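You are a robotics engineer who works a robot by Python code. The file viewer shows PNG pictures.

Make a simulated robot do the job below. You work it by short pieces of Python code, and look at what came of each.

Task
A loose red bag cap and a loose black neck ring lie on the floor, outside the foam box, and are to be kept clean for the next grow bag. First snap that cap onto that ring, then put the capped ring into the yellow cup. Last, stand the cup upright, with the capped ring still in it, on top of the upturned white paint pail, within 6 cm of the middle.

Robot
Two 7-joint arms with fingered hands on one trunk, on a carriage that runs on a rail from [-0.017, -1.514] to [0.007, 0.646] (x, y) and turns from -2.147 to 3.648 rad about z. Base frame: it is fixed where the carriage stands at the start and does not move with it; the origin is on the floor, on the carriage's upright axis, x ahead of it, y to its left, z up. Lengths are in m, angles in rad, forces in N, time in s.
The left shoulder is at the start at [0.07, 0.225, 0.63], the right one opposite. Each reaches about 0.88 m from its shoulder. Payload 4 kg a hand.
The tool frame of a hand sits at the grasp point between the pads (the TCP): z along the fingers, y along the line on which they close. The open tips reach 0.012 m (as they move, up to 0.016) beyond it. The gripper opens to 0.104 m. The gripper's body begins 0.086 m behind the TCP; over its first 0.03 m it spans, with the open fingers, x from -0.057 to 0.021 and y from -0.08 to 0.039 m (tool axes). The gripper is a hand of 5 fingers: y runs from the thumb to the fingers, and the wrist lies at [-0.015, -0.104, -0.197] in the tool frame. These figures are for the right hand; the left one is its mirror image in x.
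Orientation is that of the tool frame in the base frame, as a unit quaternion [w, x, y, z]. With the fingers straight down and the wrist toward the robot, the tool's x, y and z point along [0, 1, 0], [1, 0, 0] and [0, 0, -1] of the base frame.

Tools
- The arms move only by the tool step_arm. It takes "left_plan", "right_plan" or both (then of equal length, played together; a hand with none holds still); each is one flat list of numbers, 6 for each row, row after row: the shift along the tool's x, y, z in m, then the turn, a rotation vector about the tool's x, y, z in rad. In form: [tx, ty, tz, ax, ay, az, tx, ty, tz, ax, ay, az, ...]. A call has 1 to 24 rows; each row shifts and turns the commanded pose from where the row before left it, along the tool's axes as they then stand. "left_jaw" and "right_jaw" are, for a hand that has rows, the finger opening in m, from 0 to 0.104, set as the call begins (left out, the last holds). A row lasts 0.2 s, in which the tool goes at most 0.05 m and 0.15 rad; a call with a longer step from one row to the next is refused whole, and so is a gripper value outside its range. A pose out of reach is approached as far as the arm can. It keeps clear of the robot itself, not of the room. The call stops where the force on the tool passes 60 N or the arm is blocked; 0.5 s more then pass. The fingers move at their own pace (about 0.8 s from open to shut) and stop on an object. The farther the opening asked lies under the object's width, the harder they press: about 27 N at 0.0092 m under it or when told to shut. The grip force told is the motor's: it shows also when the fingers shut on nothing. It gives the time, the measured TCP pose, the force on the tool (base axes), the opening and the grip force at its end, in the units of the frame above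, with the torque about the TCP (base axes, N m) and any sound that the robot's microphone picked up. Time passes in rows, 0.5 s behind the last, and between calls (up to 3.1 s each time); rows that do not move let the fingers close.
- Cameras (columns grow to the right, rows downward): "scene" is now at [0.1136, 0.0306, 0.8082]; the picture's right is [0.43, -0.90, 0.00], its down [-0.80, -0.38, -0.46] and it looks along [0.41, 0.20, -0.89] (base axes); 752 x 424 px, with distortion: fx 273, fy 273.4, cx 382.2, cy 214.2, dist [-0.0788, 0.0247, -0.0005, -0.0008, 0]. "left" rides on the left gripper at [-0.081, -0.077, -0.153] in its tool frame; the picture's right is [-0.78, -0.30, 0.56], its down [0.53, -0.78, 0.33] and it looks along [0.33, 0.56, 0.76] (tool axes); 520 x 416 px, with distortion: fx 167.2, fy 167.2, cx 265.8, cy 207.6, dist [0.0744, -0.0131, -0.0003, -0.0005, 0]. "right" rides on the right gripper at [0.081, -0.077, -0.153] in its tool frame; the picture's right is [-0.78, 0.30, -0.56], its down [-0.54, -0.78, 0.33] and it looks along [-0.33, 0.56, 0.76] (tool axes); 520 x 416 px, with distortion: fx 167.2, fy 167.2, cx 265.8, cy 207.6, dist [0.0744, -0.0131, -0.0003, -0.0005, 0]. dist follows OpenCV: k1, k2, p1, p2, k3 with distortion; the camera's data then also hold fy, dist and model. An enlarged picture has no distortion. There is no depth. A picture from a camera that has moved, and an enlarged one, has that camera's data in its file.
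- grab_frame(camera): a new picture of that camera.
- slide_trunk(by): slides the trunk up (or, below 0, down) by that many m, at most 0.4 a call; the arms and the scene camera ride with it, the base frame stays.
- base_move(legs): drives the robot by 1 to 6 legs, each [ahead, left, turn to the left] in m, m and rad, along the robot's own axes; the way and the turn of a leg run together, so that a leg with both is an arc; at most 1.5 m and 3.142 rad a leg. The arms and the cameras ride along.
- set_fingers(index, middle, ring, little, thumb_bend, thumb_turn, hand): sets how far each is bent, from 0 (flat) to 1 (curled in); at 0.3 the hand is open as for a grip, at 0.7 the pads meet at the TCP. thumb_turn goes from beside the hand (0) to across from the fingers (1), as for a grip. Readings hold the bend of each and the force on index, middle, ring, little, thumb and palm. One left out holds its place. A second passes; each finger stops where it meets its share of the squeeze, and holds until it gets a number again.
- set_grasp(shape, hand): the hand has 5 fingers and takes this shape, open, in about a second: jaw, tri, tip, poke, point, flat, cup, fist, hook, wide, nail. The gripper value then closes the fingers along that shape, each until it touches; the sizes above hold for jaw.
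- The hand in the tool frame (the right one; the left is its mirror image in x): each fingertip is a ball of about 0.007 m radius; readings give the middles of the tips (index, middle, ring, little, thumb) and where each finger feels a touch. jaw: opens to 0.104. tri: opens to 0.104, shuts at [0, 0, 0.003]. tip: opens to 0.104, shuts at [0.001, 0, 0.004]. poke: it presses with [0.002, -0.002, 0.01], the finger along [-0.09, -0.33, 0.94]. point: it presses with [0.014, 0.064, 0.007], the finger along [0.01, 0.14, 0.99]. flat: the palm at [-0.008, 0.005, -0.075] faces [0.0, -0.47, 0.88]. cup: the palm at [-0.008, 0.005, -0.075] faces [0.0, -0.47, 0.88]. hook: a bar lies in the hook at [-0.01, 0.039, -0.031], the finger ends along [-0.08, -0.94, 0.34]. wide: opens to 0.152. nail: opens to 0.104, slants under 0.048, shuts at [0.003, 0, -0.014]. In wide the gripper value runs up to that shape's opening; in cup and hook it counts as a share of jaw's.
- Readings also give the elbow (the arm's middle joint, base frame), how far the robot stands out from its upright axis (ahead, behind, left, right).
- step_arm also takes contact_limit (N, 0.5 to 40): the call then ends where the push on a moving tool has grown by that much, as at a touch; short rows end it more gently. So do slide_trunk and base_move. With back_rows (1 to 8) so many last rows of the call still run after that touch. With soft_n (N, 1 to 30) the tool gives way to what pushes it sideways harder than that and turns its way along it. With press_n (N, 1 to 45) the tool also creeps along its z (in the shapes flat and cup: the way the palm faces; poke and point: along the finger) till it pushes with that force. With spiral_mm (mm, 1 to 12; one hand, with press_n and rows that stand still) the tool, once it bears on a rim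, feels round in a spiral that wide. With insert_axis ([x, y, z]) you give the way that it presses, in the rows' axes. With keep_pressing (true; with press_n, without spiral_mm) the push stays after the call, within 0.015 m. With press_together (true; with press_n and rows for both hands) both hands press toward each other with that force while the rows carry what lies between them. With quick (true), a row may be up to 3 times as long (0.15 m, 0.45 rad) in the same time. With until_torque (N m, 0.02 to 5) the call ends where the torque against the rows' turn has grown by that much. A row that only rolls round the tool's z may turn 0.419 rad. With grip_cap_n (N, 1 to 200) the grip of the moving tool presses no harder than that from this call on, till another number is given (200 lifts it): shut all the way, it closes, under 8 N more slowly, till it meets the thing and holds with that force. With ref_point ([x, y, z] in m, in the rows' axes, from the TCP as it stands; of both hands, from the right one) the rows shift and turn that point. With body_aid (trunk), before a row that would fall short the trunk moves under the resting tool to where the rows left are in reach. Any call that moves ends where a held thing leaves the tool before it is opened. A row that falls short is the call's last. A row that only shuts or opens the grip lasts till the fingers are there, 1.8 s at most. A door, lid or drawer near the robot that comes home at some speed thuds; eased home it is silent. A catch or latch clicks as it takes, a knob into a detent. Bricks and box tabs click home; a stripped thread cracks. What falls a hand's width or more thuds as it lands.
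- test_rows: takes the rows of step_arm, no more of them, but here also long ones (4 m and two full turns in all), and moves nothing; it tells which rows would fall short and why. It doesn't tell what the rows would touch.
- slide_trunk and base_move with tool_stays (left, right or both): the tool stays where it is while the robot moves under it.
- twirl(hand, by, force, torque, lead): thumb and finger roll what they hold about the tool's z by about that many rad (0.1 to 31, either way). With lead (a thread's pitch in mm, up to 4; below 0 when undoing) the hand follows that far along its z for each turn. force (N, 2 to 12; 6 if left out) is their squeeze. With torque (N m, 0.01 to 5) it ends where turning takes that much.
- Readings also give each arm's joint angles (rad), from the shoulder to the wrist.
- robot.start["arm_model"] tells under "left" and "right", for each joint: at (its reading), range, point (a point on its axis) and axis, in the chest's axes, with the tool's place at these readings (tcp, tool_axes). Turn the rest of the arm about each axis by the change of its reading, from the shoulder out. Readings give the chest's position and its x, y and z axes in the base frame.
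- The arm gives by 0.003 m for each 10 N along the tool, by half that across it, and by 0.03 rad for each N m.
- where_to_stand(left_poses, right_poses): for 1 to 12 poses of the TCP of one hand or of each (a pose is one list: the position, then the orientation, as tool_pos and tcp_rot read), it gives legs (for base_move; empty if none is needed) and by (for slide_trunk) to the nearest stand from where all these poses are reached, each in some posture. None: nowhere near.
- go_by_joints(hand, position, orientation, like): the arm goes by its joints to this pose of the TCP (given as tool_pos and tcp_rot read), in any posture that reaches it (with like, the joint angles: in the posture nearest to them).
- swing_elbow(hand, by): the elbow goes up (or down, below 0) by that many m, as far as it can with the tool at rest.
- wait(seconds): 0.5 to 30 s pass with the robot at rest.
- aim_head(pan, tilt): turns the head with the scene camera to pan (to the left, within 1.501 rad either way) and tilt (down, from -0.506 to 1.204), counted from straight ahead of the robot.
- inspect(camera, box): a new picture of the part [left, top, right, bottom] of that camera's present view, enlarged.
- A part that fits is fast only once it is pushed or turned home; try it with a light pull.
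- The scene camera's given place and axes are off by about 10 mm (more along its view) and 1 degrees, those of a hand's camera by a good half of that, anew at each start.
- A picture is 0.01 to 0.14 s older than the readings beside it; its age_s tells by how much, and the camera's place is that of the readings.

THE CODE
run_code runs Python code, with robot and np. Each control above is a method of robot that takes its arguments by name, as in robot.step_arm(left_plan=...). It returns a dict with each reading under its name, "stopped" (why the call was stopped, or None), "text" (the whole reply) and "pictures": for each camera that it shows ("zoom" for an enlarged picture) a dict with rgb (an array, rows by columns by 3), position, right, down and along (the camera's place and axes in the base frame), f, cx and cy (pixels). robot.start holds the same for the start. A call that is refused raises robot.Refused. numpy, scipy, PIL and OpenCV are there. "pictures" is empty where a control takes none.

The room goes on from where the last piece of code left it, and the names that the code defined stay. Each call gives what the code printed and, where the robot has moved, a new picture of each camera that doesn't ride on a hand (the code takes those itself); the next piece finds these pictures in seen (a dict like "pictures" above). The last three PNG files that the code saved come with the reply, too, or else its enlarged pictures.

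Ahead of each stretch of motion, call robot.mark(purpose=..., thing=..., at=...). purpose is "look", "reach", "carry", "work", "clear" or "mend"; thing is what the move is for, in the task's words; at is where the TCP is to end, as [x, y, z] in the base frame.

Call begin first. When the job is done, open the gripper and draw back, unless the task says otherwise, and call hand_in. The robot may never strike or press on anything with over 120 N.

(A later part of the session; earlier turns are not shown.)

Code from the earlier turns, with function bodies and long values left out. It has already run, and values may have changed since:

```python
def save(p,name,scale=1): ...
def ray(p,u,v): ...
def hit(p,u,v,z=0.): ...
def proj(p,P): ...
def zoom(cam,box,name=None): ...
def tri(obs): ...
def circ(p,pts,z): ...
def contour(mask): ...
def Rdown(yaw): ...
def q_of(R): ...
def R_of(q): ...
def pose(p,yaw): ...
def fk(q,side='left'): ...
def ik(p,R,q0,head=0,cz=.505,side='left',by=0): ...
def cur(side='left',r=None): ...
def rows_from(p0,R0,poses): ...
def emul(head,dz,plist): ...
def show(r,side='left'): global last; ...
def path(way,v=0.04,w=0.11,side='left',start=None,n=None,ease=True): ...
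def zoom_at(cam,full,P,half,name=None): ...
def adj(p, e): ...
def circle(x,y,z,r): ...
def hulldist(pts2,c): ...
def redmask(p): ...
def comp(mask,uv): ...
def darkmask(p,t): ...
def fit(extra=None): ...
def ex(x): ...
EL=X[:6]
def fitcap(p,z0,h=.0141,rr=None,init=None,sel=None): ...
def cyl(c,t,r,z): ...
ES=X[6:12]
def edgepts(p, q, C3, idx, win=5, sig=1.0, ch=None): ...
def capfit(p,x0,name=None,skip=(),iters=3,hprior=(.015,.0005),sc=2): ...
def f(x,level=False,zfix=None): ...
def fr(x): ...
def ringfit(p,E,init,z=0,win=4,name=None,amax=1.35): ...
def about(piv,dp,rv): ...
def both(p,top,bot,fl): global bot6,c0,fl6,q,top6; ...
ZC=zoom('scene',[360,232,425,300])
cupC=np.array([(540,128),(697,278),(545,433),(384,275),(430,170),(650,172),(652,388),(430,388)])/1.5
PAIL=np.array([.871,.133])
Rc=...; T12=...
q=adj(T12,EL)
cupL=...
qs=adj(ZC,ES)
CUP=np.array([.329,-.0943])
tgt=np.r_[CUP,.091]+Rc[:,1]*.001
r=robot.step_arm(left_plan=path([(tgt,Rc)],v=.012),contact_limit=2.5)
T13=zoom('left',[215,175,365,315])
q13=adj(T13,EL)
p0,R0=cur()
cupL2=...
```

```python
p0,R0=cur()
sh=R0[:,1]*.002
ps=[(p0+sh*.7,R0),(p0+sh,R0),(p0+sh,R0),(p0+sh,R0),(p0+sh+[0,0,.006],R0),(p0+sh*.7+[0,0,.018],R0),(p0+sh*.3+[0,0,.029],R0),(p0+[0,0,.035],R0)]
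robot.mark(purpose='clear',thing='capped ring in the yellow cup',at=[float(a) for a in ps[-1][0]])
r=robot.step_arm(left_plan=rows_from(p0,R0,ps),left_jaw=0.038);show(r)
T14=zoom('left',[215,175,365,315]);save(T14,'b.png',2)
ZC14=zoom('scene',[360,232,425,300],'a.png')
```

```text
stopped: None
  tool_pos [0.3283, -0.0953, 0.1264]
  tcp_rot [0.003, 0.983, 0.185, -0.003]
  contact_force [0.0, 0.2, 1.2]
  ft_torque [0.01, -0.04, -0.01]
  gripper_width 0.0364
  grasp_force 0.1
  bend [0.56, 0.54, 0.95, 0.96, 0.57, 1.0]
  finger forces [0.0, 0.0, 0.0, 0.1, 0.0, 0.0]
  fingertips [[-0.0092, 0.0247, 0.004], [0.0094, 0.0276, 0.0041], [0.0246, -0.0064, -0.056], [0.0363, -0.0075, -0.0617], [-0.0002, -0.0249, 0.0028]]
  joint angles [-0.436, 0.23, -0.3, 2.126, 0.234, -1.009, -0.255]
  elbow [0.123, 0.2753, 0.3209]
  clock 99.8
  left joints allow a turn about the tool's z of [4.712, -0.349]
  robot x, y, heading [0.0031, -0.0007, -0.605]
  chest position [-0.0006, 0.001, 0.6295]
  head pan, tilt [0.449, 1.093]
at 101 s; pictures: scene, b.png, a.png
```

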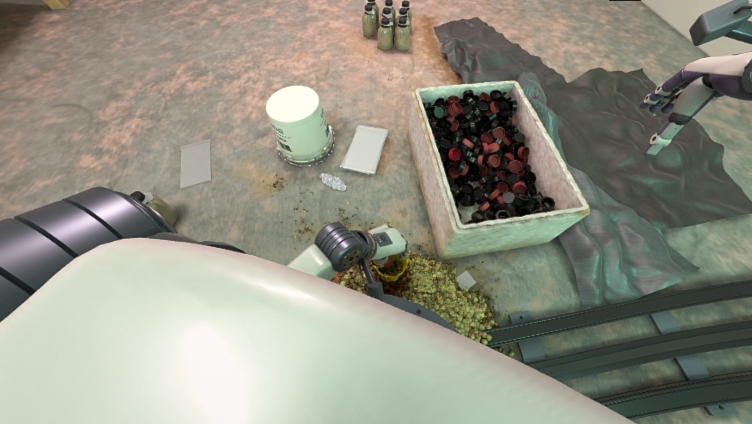

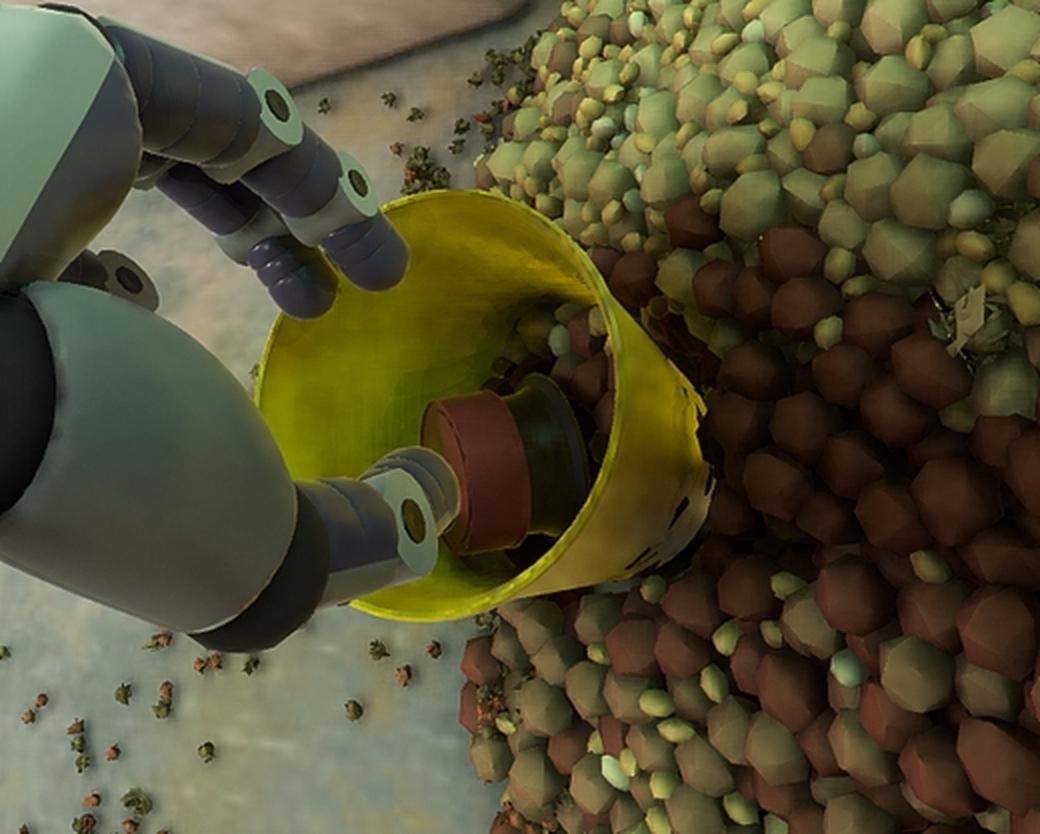

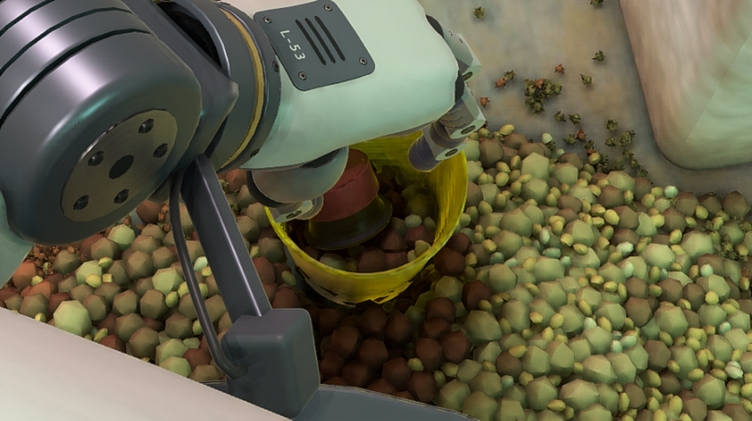

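```python
q14=adj(T14,EL);p0,R0=cur()
cupL3=np.array([(385,205),(430,191),(480,191),(535,212),(585,255),(612,310),(622,380),(615,450),(590,520),(548,575),(495,609),(430,622),(355,607),(255,400),(262,355),(280,312)])/2-.25
for z in (.096,.099,.102): print(z,circ(q14,cupL3,z))
c=circ(q14,cupL3,.0995)[0];print('cup in tool',R0.T@(np.r_[c[:2],.0995]-p0))
CUP=c[:2]
tgt=np.r_[CUP,.083]+Rc[:,1]*.0005
ps=[(p0,R0),(p0*.5+.5*np.r_[tgt[:2],p0[2]],R0),(np.r_[tgt[:2],.124],Rc),(np.r_[tgt[:2],.119],Rc)]+[(np.r_[tgt[:2],z],Rc) for z in (.11,.1,.091,.085,.083)]
rows=rows_from(p0,R0,ps);t=robot.test_rows(left_plan=rows)['text'];print(t)
if t.startswith('every') and np.linalg.norm(tgt[:2]-p0[:2])<.006:
    robot.mark(purpose='reach',thing='yellow cup',at=[float(a) for a in tgt])
    r=robot.step_arm(left_plan=rows,left_jaw=0.104,contact_limit=4);show(r)
    T15=zoom('left',[205,160,365,330]);save(T15,'b.png',2)
    ZC15=zoom('scene',[360,232,425,300],'a.png')
```

```text
0.096 (array([ 0.3355, -0.098 ,  0.0471]), np.float64(0.0008))
0.099 (array([ 0.3337, -0.0972,  0.0464]), np.float64(0.0008))
0.102 (array([ 0.3319, -0.0964,  0.0456]), np.float64(0.0008))
cup in tool [0.0043 0.0034 0.0269]
every row is in reach
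left fingertips at the last pose, as now bent (base frame): [[0.335, -0.125, 0.079], [0.352, -0.119, 0.079], [0.354, -0.082, 0.139], [0.365, -0.077, 0.146], [0.324, -0.072, 0.08]]
stopped: None
  tool_pos [0.335, -0.0974, 0.0837]
  tcp_rot [0.001, 0.983, 0.186, 0.002]
  contact_force [0.1, -0.4, 0.9]
  ft_torque [0.0, -0.02, 0.01]
  gripper_width 0.1026
  grasp_force 0.1
  bend [0.3, 0.3, 0.95, 0.96, 0.29, 0.97]
  finger forces [0.4, 0.1, 0.0, 0.0, 0.7, 0.0]
  fingertips [[-0.0093, 0.059, 0.0027], [0.0085, 0.0598, 0.0039], [0.025, -0.0072, -0.0545], [0.0374, -0.0078, -0.0617], [-0.0012, -0.0604, 0.0009]]
  joint angles [-0.414, 0.229, -0.314, 1.984, 0.234, -0.892, -0.278]
  elbow [0.1316, 0.2691, 0.3157]
  clock 107.3
  left joints allow a turn about the tool's z of [4.538, 0.0]
  robot x, y, heading [0.0031, -0.0007, -0.605]
  chest position [-0.0006, 0.001, 0.6295]
  head pan, tilt [0.449, 1.093]
at 108 s; pictures: scene, b.png, a.png
```

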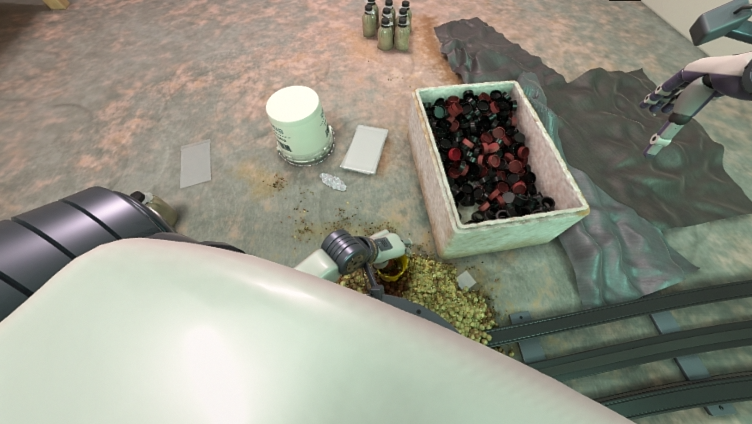

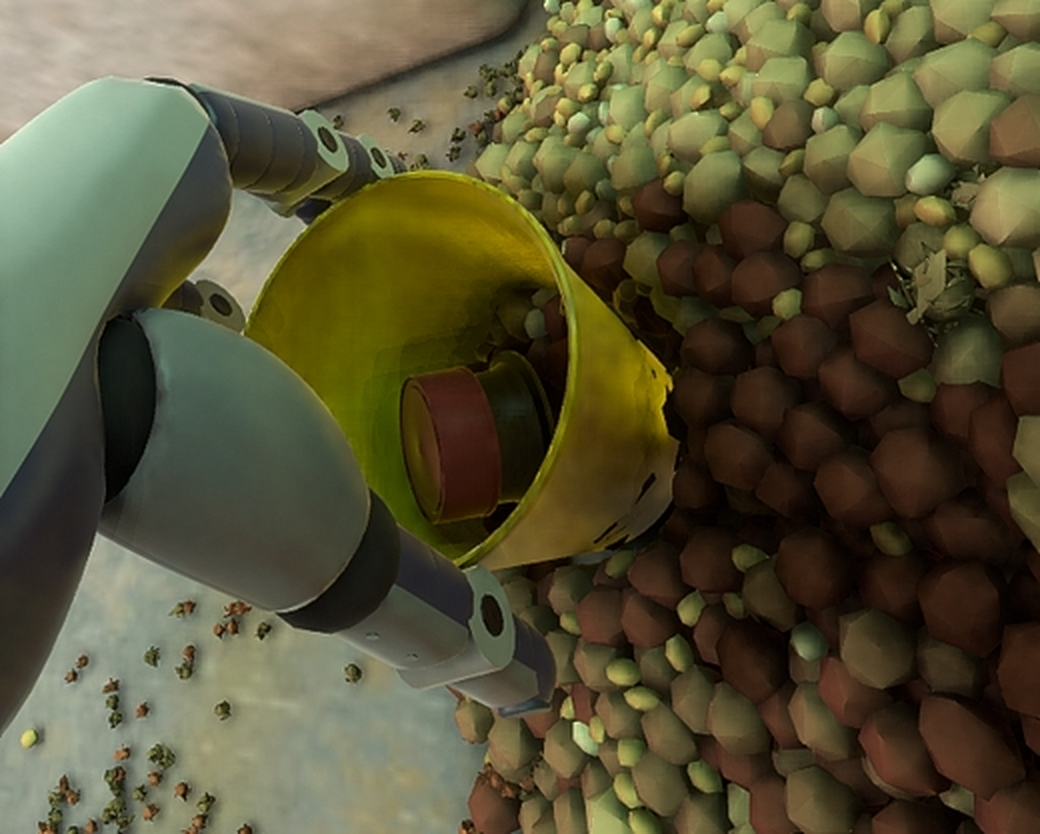

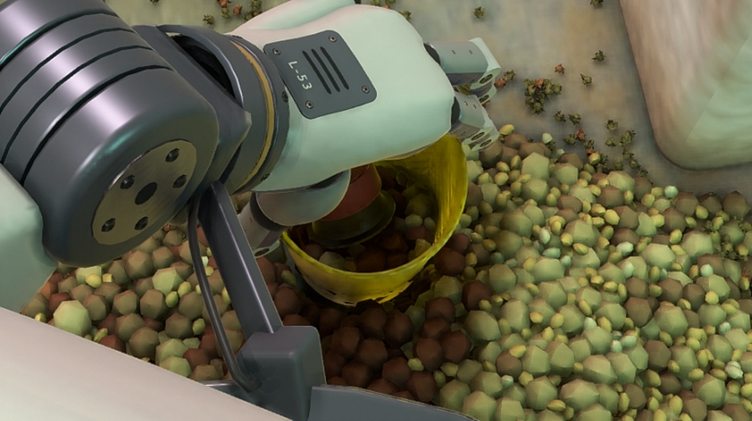

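```python
q15=adj(T15,EL);p0,R0=cur()
cupL4=np.array([(245,330),(285,255),(335,203),(385,178),(430,171),(485,182),(535,220),(568,280),(580,350),(572,425),(545,490),(505,540),(470,567)])/2-.25
c=circ(q15,cupL4,.0995);print(c,'cup in tool',R0.T@(np.r_[c[0][:2],.0995]-p0))
robot.mark(purpose='reach',thing='yellow cup',at=[float(a) for a in p0])
r=robot.step_arm(left_plan=[0,0,-.001,0,0,0]+[0]*30,left_jaw=0.0,grip_cap_n=12);show(r)
print([l for l in r['text'].split('\n') if 'left' in l and 'touch' in l])
T16=zoom('left',[205,160,365,330]);save(T16,'b.png',2)
ZC16=zoom('scene',[360,232,425,300],'a.png')
```

```text
(array([ 0.3321, -0.0974,  0.0463]), np.float64(0.0005)) cup in tool [-0.0026 -0.001  -0.0158]
stopped: None
  tool_pos [0.3334, -0.0967, 0.0847]
  tcp_rot [0.001, 0.983, 0.186, 0.003]
  contact_force [-0.2, -1.0, 0.2]
  ft_torque [-0.01, 0.0, 0.0]
  gripper_width 0.0874
  grasp_force 11.7
  bend [0.36, 0.41, 0.99, 1.0, 0.35, 0.98]
  finger forces [7.1, 5.8, 0.0, 0.0, 12.6, 0.1]
  fingertips [[-0.0073, 0.0503, 0.0056], [0.0086, 0.0443, 0.0045], [0.0246, -0.0073, -0.0609], [0.0371, -0.0068, -0.0668], [-0.0001, -0.0523, 0.0028]]
  joint angles [-0.414, 0.229, -0.314, 1.988, 0.234, -0.894, -0.276]
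  elbow [0.1316, 0.2691, 0.3157]
  clock 110.0
  left joints allow a turn about the tool's z of [4.538, 0.0]
  robot x, y, heading [0.0031, -0.0007, -0.605]
  chest position [-0.0006, 0.001, 0.6295]
  head pan, tilt [0.449, 1.093]
['left_touch: [[-0.0099, 0.0428, -0.0182], [0.0086, 0.0401, 0.003], -, -, [-0.001, -0.0426, -0.0184]]']
at 111 s; pictures: scene, b.png, a.png
```

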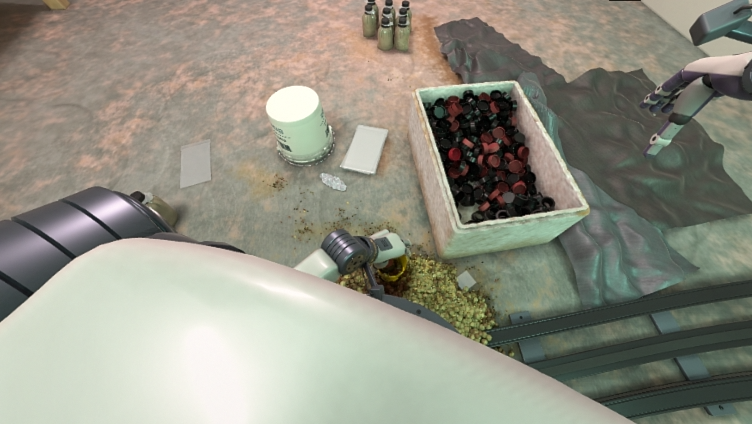

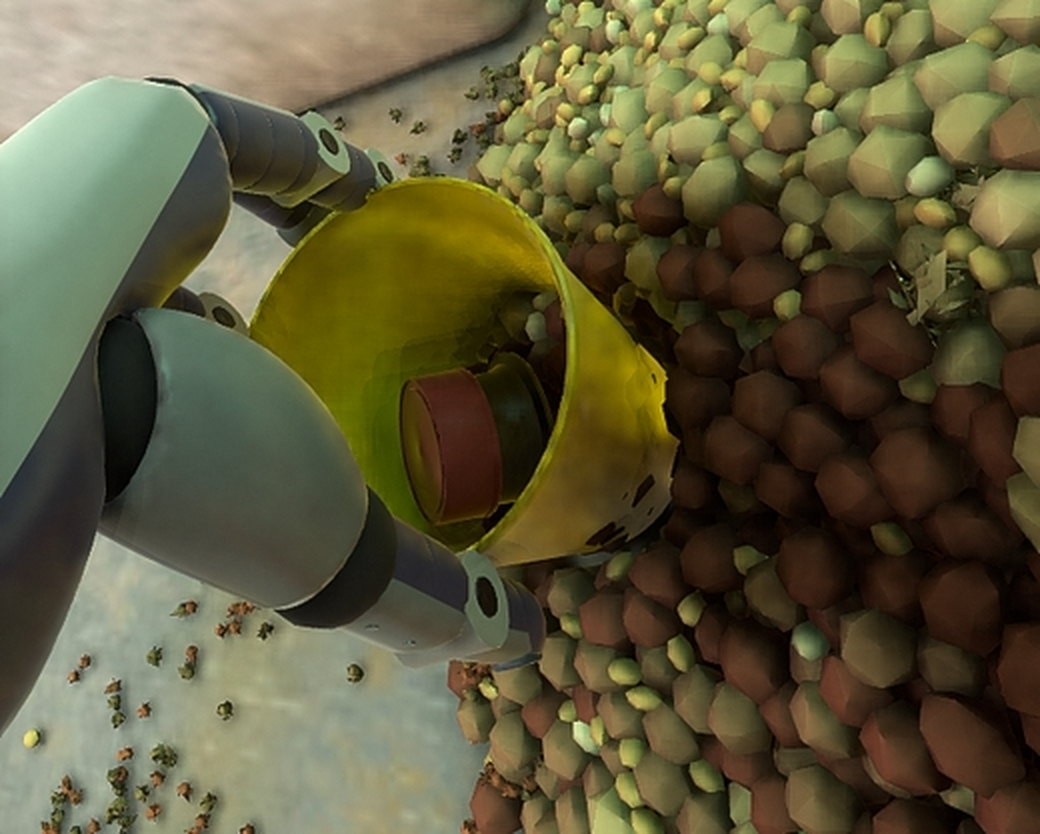

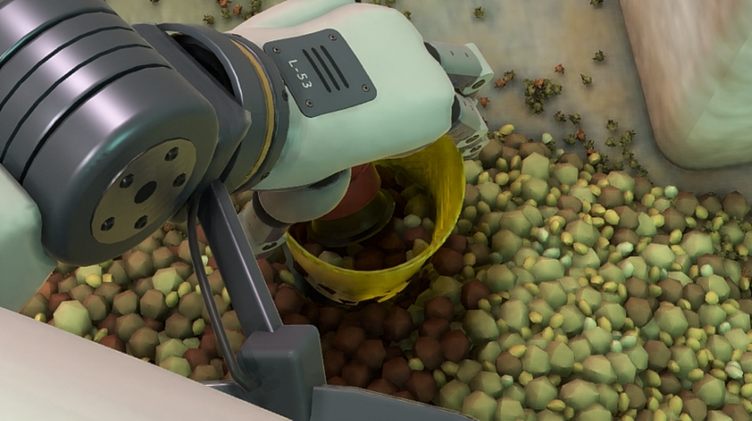

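```python
p0,R0=cur();PG=p0.copy()
way=[(p0+[0,0,.04],R0),(p0+[.02,.008,.09],R0)]
robot.mark(purpose='carry',thing='yellow cup onto the white paint pail',at=[*map(float,PAIL),.28])
r=robot.step_arm(left_plan=path(way,v=.018)+[0]*12);show(r)
print([l for l in r['text'].split('\n') if 'left' in l and ('touch' in l or 'mean' in l)])
T17=zoom('left',[205,160,365,330]);save(T17,'b.png',2)
ZC17=zoom('scene',[345,205,430,300],'a.png')
```

```text
stopped: None
  tool_pos [0.3536, -0.0891, 0.1737]
  tcp_rot [0.001, 0.983, 0.186, 0.003]
  contact_force [-0.4, 1.0, -1.8]
  ft_torque [-0.03, -0.02, 0.0]
  gripper_width 0.087
  grasp_force 12.2
  bend [0.37, 0.42, 1.0, 1.0, 0.35, 0.99]
  finger forces [6.6, 5.9, 0.0, 0.0, 12.4, 0.0]
  fingertips [[-0.0084, 0.0499, 0.0052], [0.0086, 0.0443, 0.0045], [0.0243, -0.004, -0.0648], [0.0373, -0.0057, -0.07], [0.0016, -0.0518, 0.0023]]
  joint angles [-0.374, 0.272, -0.253, 2.243, 0.291, -1.173, -0.229]
  elbow [0.1524, 0.273, 0.3133]
  clock 113.1
  left joints allow a turn about the tool's z of [4.712, -0.524]
  robot x, y, heading [0.0031, -0.0007, -0.605]
  chest position [-0.0, -0.0002, 0.6294]
  head pan, tilt [0.449, 1.093]
['left_mean force: [-0.08, 0.16, -1.17]', 'left_touch: [[-0.01, 0.0429, -0.0171], [0.0092, 0.039, 0.003], -, -, [-0.0008, -0.0429, -0.0189]]']
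at 114 s; pictures: scene, b.png, a.png
```

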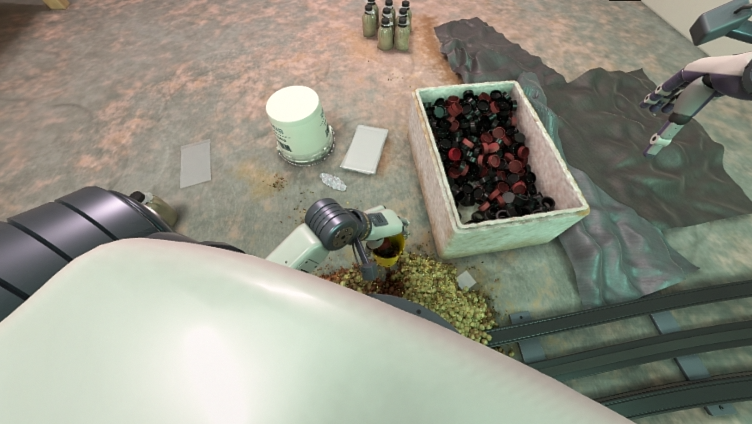

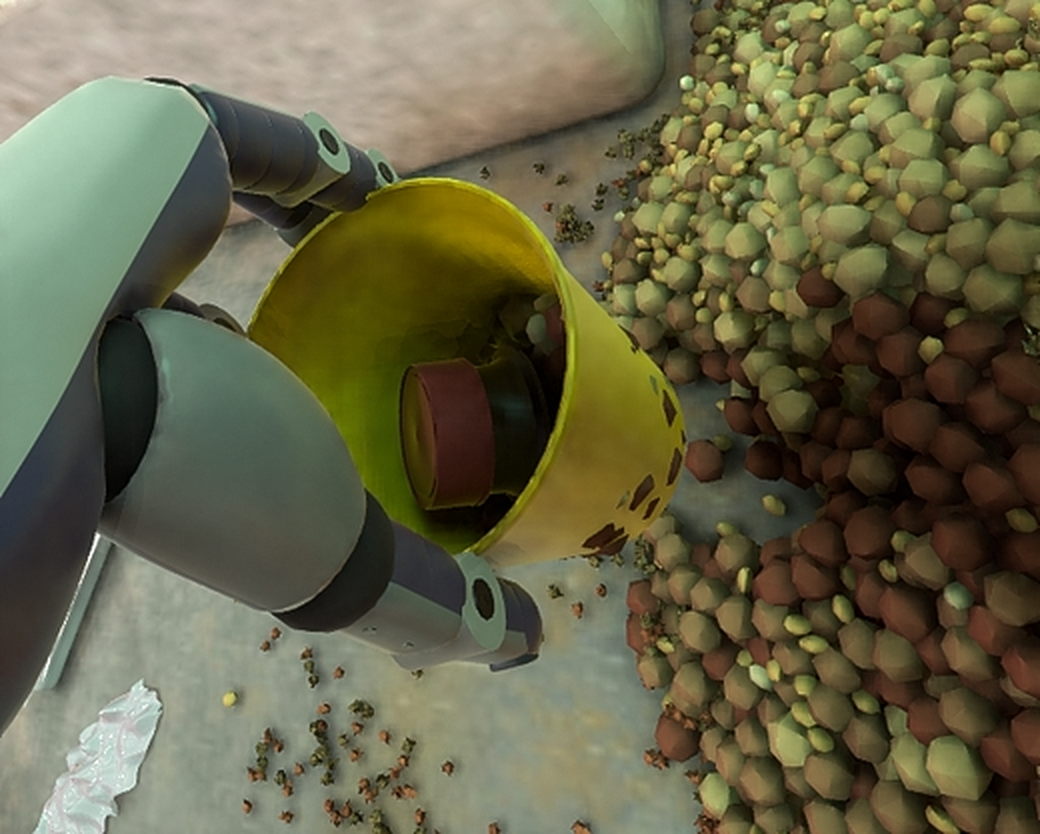

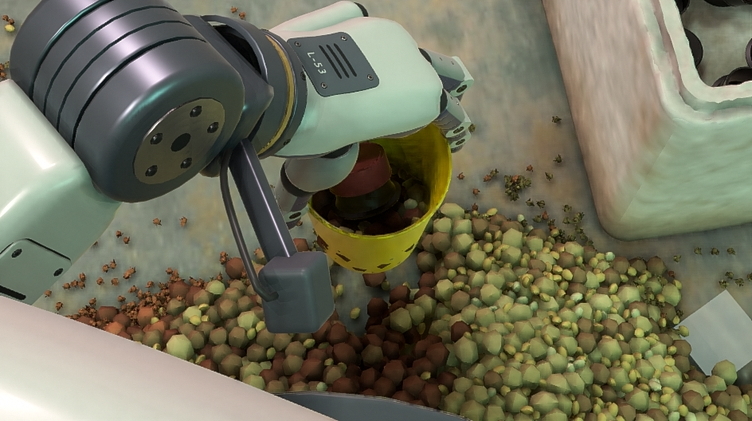

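```python
p0,R0=cur();YP=-.25
cupT=np.array([-.0015,0,0])
Rp=Rdown(YP);tg=np.r_[PAIL,.313]-Rp@cupT
way=[(np.array([.48,-.035,.275]),Rdown(-.95)),(np.array([.72,.075,.338]),Rdown(-.45)),(np.r_[tg[:2]-[.025,.009],.328],Rdown(-.27)),(tg,Rp)]
rows=path(way,v=.036,w=.09);t=robot.test_rows(left_plan=rows)['text'];print(len(rows)//6,t)
t2=robot.test_rows(left_plan=rows_from(p0,R0,way+[(tg-[0,0,.04],Rp),(tg+[0,0,.04],Rp)]))['text'];print(t2)
if t.startswith('every') and t2.startswith('every') and len(rows)<=144:
    robot.mark(purpose='carry',thing='yellow cup onto the white paint pail',at=[float(tg[0]),float(tg[1]),.282])
    r=robot.step_arm(left_plan=rows);show(r)
    print([l for l in r['text'].split('\n') if 'left' in l and ('touch' in l or 'mean' in l)])
    T18=zoom('left',[195,140,405,360]);save(T18,'b.png',2)
    ZP18=zoom('scene',[235,35,355,175],'a.png')
```

```text
20 every row is in reach
left fingertips at the last pose, as now bent (base frame): [[0.919, 0.11, 0.306], [0.918, 0.129, 0.308], [0.876, 0.156, 0.377], [0.877, 0.168, 0.382], [0.823, 0.144, 0.309]]
every row is in reach
left fingertips at the last pose, as now bent (base frame): [[0.919, 0.11, 0.347], [0.918, 0.129, 0.348], [0.876, 0.156, 0.417], [0.877, 0.168, 0.422], [0.823, 0.144, 0.349]]
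stopped: None
  tool_pos [0.8733, 0.1332, 0.3132]
  tcp_rot [-0.002, 0.791, 0.612, -0.002]
  contact_force [-0.2, 0.5, -0.5]
  ft_torque [0.02, -0.06, 0.02]
  gripper_width 0.0861
  grasp_force 12.0
  bend [0.38, 0.42, 1.0, 1.0, 0.35, 0.98]
  finger forces [5.7, 5.5, 0.0, 0.1, 11.4, 0.1]
  fingertips [[-0.0088, 0.0479, 0.0048], [0.0086, 0.0443, 0.0045], [0.0243, -0.004, -0.0648], [0.0373, -0.0057, -0.07], [-0.0008, -0.0522, 0.0027]]
  joint angles [0.738, 0.642, 0.173, 0.965, 0.429, -1.208, -0.143]
  elbow [0.4634, 0.2028, 0.4423]
  clock 121.5
  left joints allow a turn about the tool's z of [0.698, -1.396]
  robot x, y, heading [0.0031, -0.0007, -0.605]
  chest position [0.0001, -0.0002, 0.6291]
  head pan, tilt [0.449, 1.093]
['left_touch: [[-0.0098, 0.0425, -0.017], [0.0082, 0.0394, 0.0055], -, -, [-0.0006, -0.0448, -0.018]]']
at 122 s; pictures: scene, b.png, a.png
```

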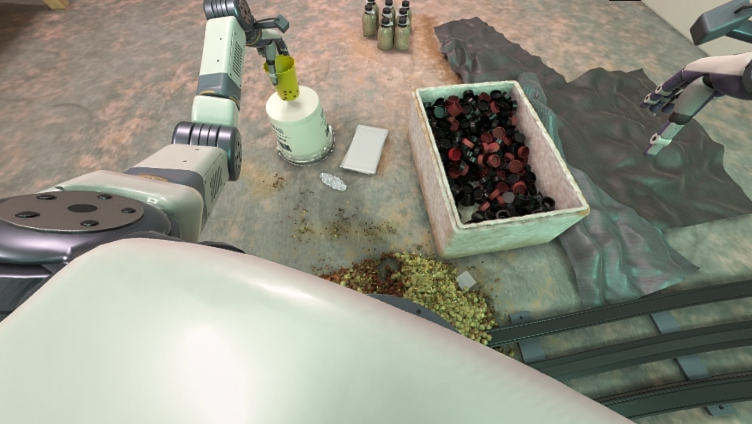

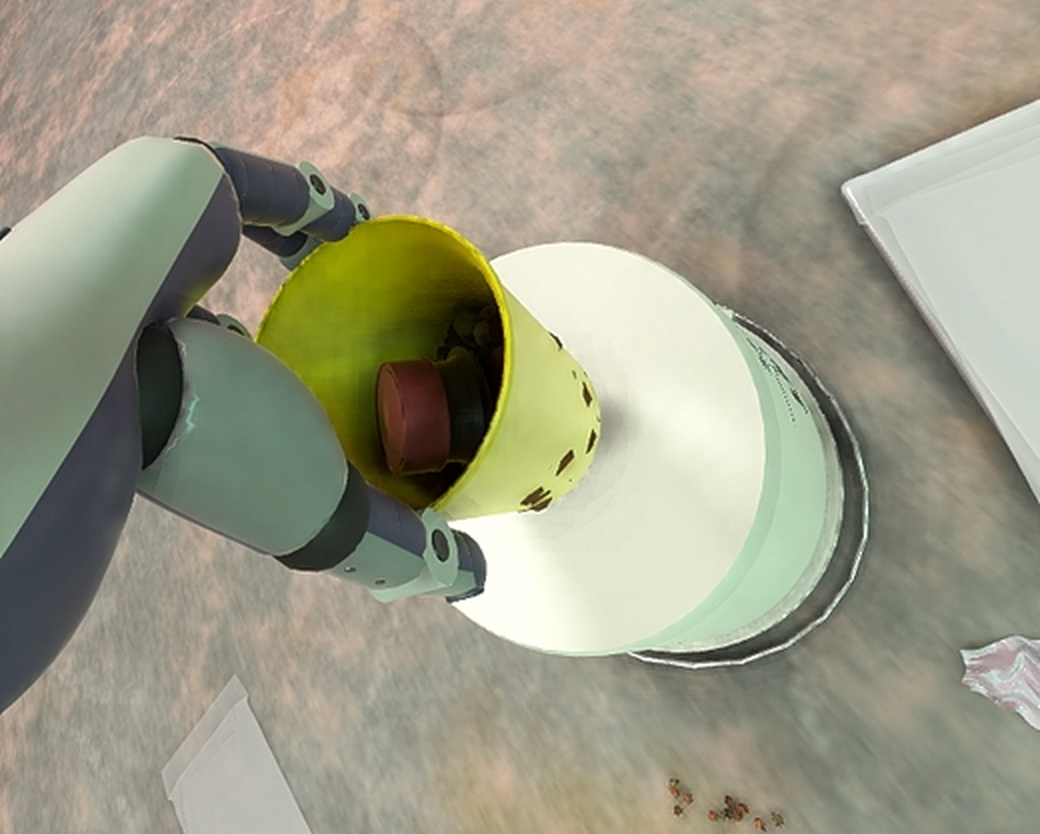

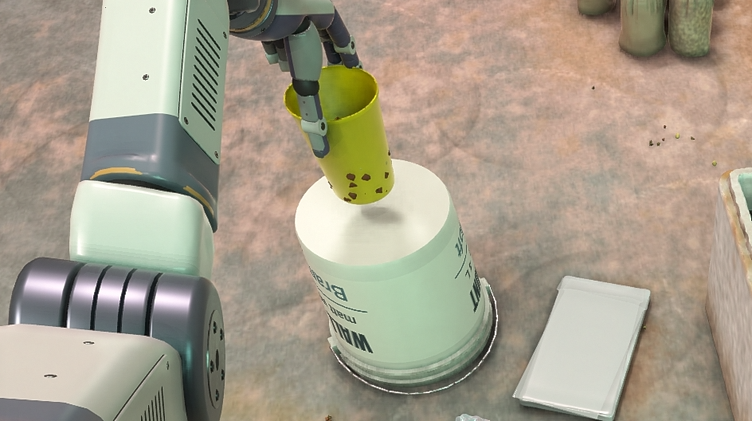

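```python
p0,R0=cur();q18=adj(T18,EL)
pl=np.array([(495,260),(570,242),(640,257),(705,297),(745,355),(765,430),(758,510),(720,585),(650,638),(570,655),(500,637),(452,605)])/2-.25
for z in (.19,.195,.2): print(z,circ(q18,pl,z))
ps=[(p0+[0,0,-z],R0) for z in (.004,.009,.014,.018,.021,.024,.026,.028,.030,.032,.034,.036,.038,.040,.042,.044)]
robot.mark(purpose='carry',thing='yellow cup onto the white paint pail',at=[float(p0[0]),float(p0[1]),.28])
r=robot.step_arm(left_plan=rows_from(p0,R0,ps),contact_limit=3.5);show(r)
print([l for l in r['text'].split('\n') if 'left' in l and ('touch' in l or 'mean' in l)])
T19=zoom('left',[195,140,405,360]);save(T19,'b.png',2)
ZP19=zoom('scene',[255,50,335,135],'a.png')
```

```text
0.19 (array([0.8742, 0.1324, 0.0864]), np.float64(0.0008))
0.195 (array([0.8723, 0.1313, 0.0848]), np.float64(0.0008))
0.2 (array([0.8705, 0.1302, 0.0833]), np.float64(0.0008))
stopped: stopped in row 15 (left hand): the force on the tool changed by as much as was asked; the commanded pose now lies on the row's line, as far along as the tool got
  tool_pos [0.8736, 0.1296, 0.2749]
  tcp_rot [0.0, 0.791, 0.612, -0.001]
  contact_force [-0.9, 0.4, 1.3]
  ft_torque [-0.03, -0.04, -0.01]
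  gripper_width 0.086
  grasp_force 11.9
  bend [0.38, 0.42, 1.0, 1.0, 0.35, 0.98]
  finger forces [5.7, 5.6, 0.0, 0.1, 11.5, 0.0]
  fingertips [[-0.0088, 0.0479, 0.0048], [0.0086, 0.0443, 0.0045], [0.0243, -0.004, -0.0648], [0.0373, -0.0057, -0.07], [-0.0008, -0.0522, 0.0027]]
  joint angles [0.709, 0.62, 0.175, 0.904, 0.431, -1.115, -0.162]
  elbow [0.4593, 0.2032, 0.4318]
  clock 126.1
  left joints allow a turn about the tool's z of [0.524, -1.396]
  robot x, y, heading [0.0031, -0.0007, -0.605]
  chest position [-0.0001, -0.0002, 0.6291]
  head pan, tilt [0.449, 1.093]
  stopped in row 15 (left hand) the force on the tool changed by as much as was asked; the commanded pose now lies on the row's line, as far along as the tool got
['left_touch: [[-0.0097, 0.0421, -0.0173], [0.0087, 0.0398, 0.0038], -, -, [-0.0003, -0.0441, -0.0177]]']
at 127 s; pictures: scene, b.png, a.png
```

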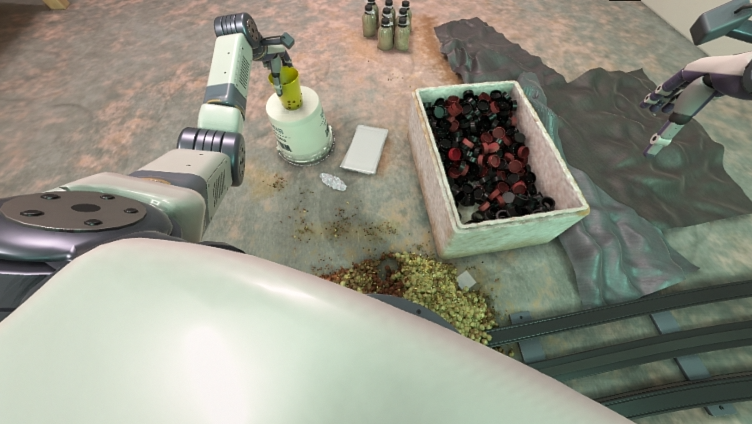

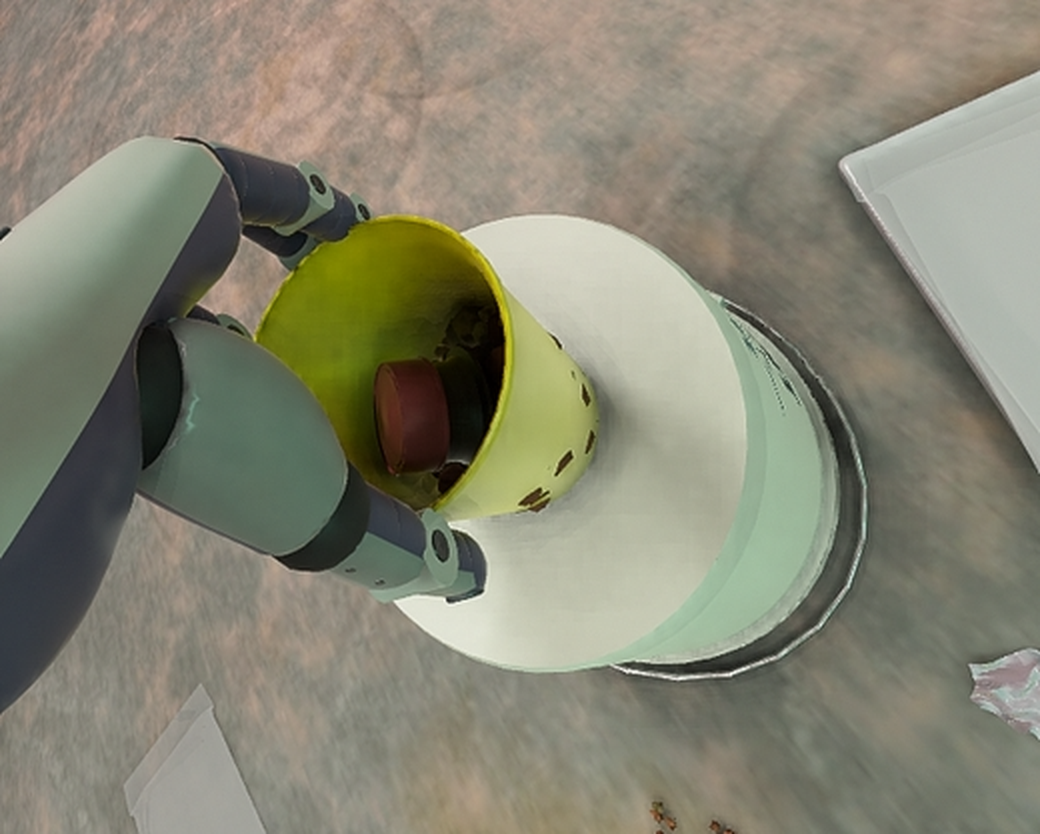

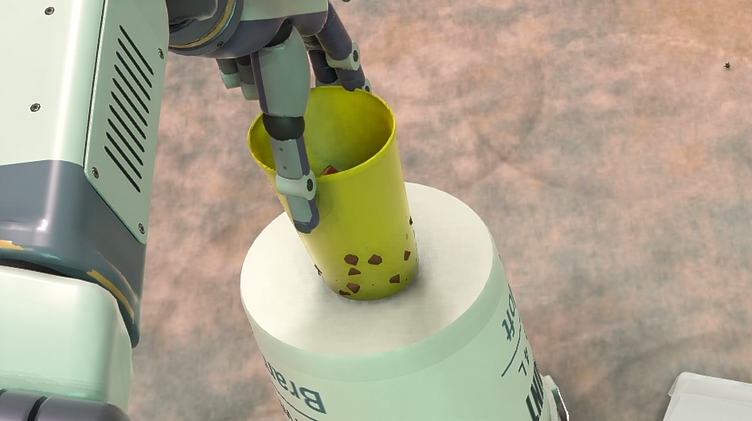

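```python
p0,R0=cur()
way=[(p0+[0,0,.025],R0),(p0+[-.004,0,.06],R0),(p0+[-.07,.015,.115],R0),(p0+[-.2,.06,.14],R0)]
rows=[0]*18+[0,0,-.002,0,0,0]+path(way,v=.03)
t=robot.test_rows(left_plan=rows)['text'];print(len(rows)//6,t)
if t.startswith('every'):
    robot.mark(purpose='clear',thing='yellow cup on the white paint pail',at=[float(a) for a in way[-1][0]])
    r=robot.step_arm(left_plan=rows,left_jaw=0.104);show(r)
    LF20=robot.grab_frame(camera='left')['pictures']['left']
    T20=zoom_at('left',LF20,[*PAIL,.25],60);save(T20,'b.png',2)
    ZP20=zoom('scene',[255,50,335,135],'a.png')
```

```text
16 every row is in reach
left fingertips at the last pose, as now bent (base frame): [[0.718, 0.17, 0.412], [0.719, 0.189, 0.413], [0.677, 0.216, 0.482], [0.678, 0.228, 0.487], [0.624, 0.204, 0.414]]
stopped: None
  tool_pos [0.6733, 0.1888, 0.4193]
  tcp_rot [0.0, 0.791, 0.612, -0.001]
  contact_force [1.4, 0.2, -0.6]
  ft_torque [-0.01, 0.01, -0.01]
  gripper_width 0.099
  grasp_force 0.0
  bend [0.31, 0.3, 0.95, 0.97, 0.32, 0.97]
  finger forces [0.1, 0.0, 0.0, 0.1, 0.0, 0.0]
  fingertips [[-0.009, 0.0596, 0.0016], [0.0093, 0.059, 0.0038], [0.0249, -0.0069, -0.0547], [0.0364, -0.0092, -0.062], [-0.0003, -0.0593, 0.0021]]
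  joint angles [0.195, 0.681, 0.614, 1.967, 0.611, -1.805, 0.054]
  elbow [0.3673, 0.2904, 0.3831]
  clock 134.4
  left joints allow a turn about the tool's z of [2.094, -0.698]
  robot x, y, heading [0.0031, -0.0007, -0.605]
  chest position [-0.0, -0.0002, 0.6291]
  head pan, tilt [0.449, 1.093]
at 135 s; pictures: scene, b.png, a.png
```

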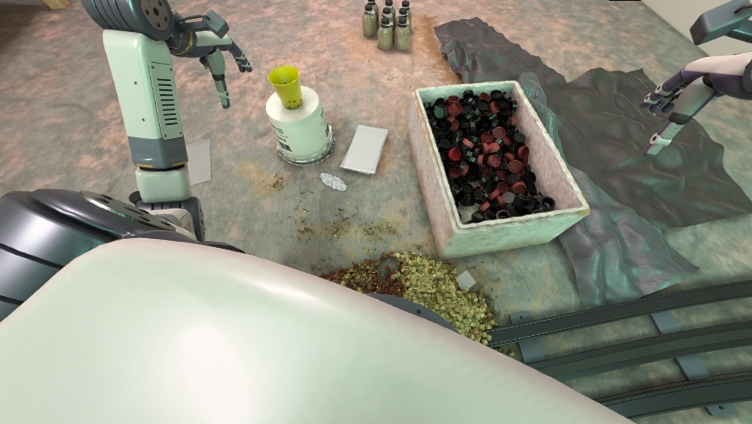

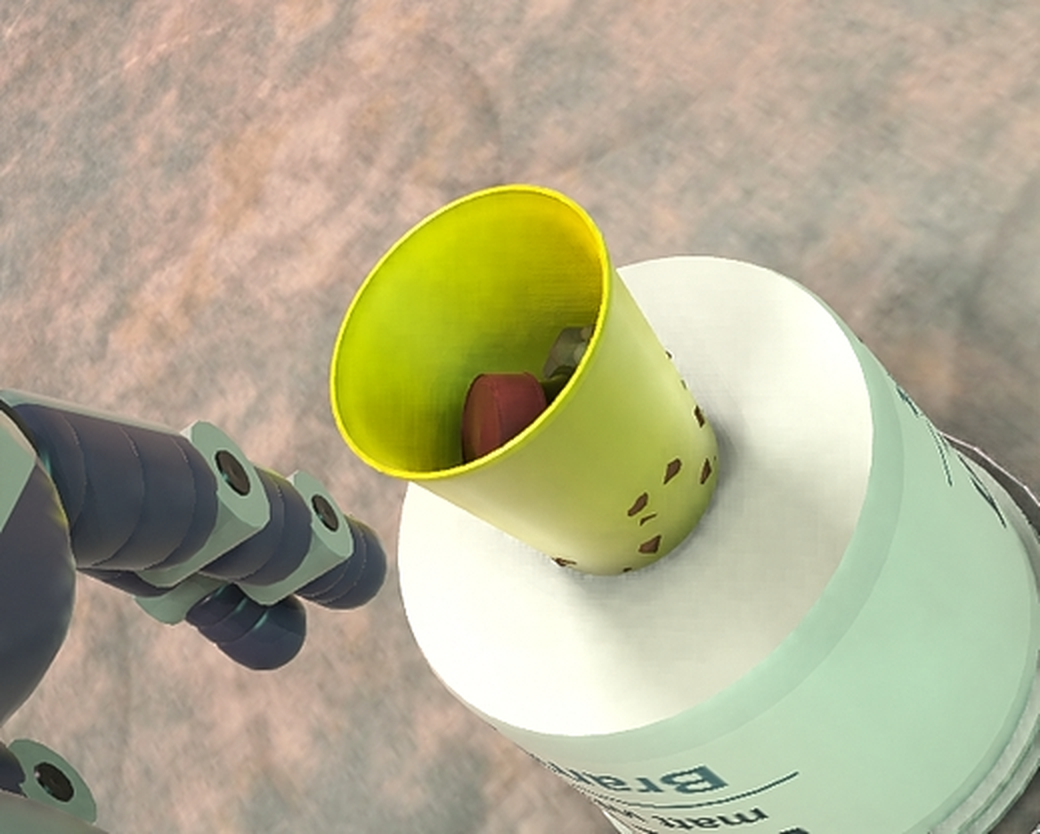

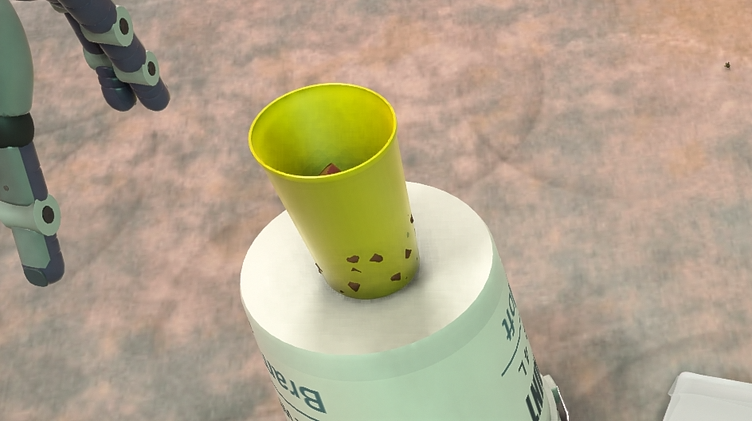

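```python
q20=adj(T20,EL)
pl=np.array([(618,268),(700,256),(780,277),(840,330),(872,410),(865,510),(825,605),(750,675),(660,722),(570,736),(480,712),(420,640),(398,560),(408,485)])/2-.25
rim=np.array([(520,184),(580,205),(610,265),(595,360),(550,425),(480,466),(410,479),(350,445),(331,380),(352,300),(400,240),(460,198)])/2-.25
base=np.array([(718,450),(712,495),(685,540),(650,565),(610,575),(570,568)])/2-.25
a=circ(q20,pl,.192);b=circ(q20,rim,.292);c=circ(q20,base,.192);print(a,b,c,np.linalg.norm(a[0][:2]-b[0][:2]),np.linalg.norm(a[0][:2]-c[0][:2]))
qs=adj(ZP20,ES);print(circ(qs,[(410,181),(465,203),(492,250),(480,300),(420,343),(350,356),(280,339),(242,295),(250,245)],.195))
```

```text
(array([0.8725, 0.1313, 0.0859]), np.float64(0.002)) (array([0.8705, 0.1276, 0.0458]), np.float64(0.0015)) (array([0.8709, 0.128 , 0.0329]), np.float64(0.0003)) 0.004205948168962627 0.003667424164178467
(array([0.8703, 0.132 , 0.0862]), np.float64(0.0018))
at 135 s; pictures: none, as the robot has not moved
```

Request:
hand_in()

```text
Handed in.
```

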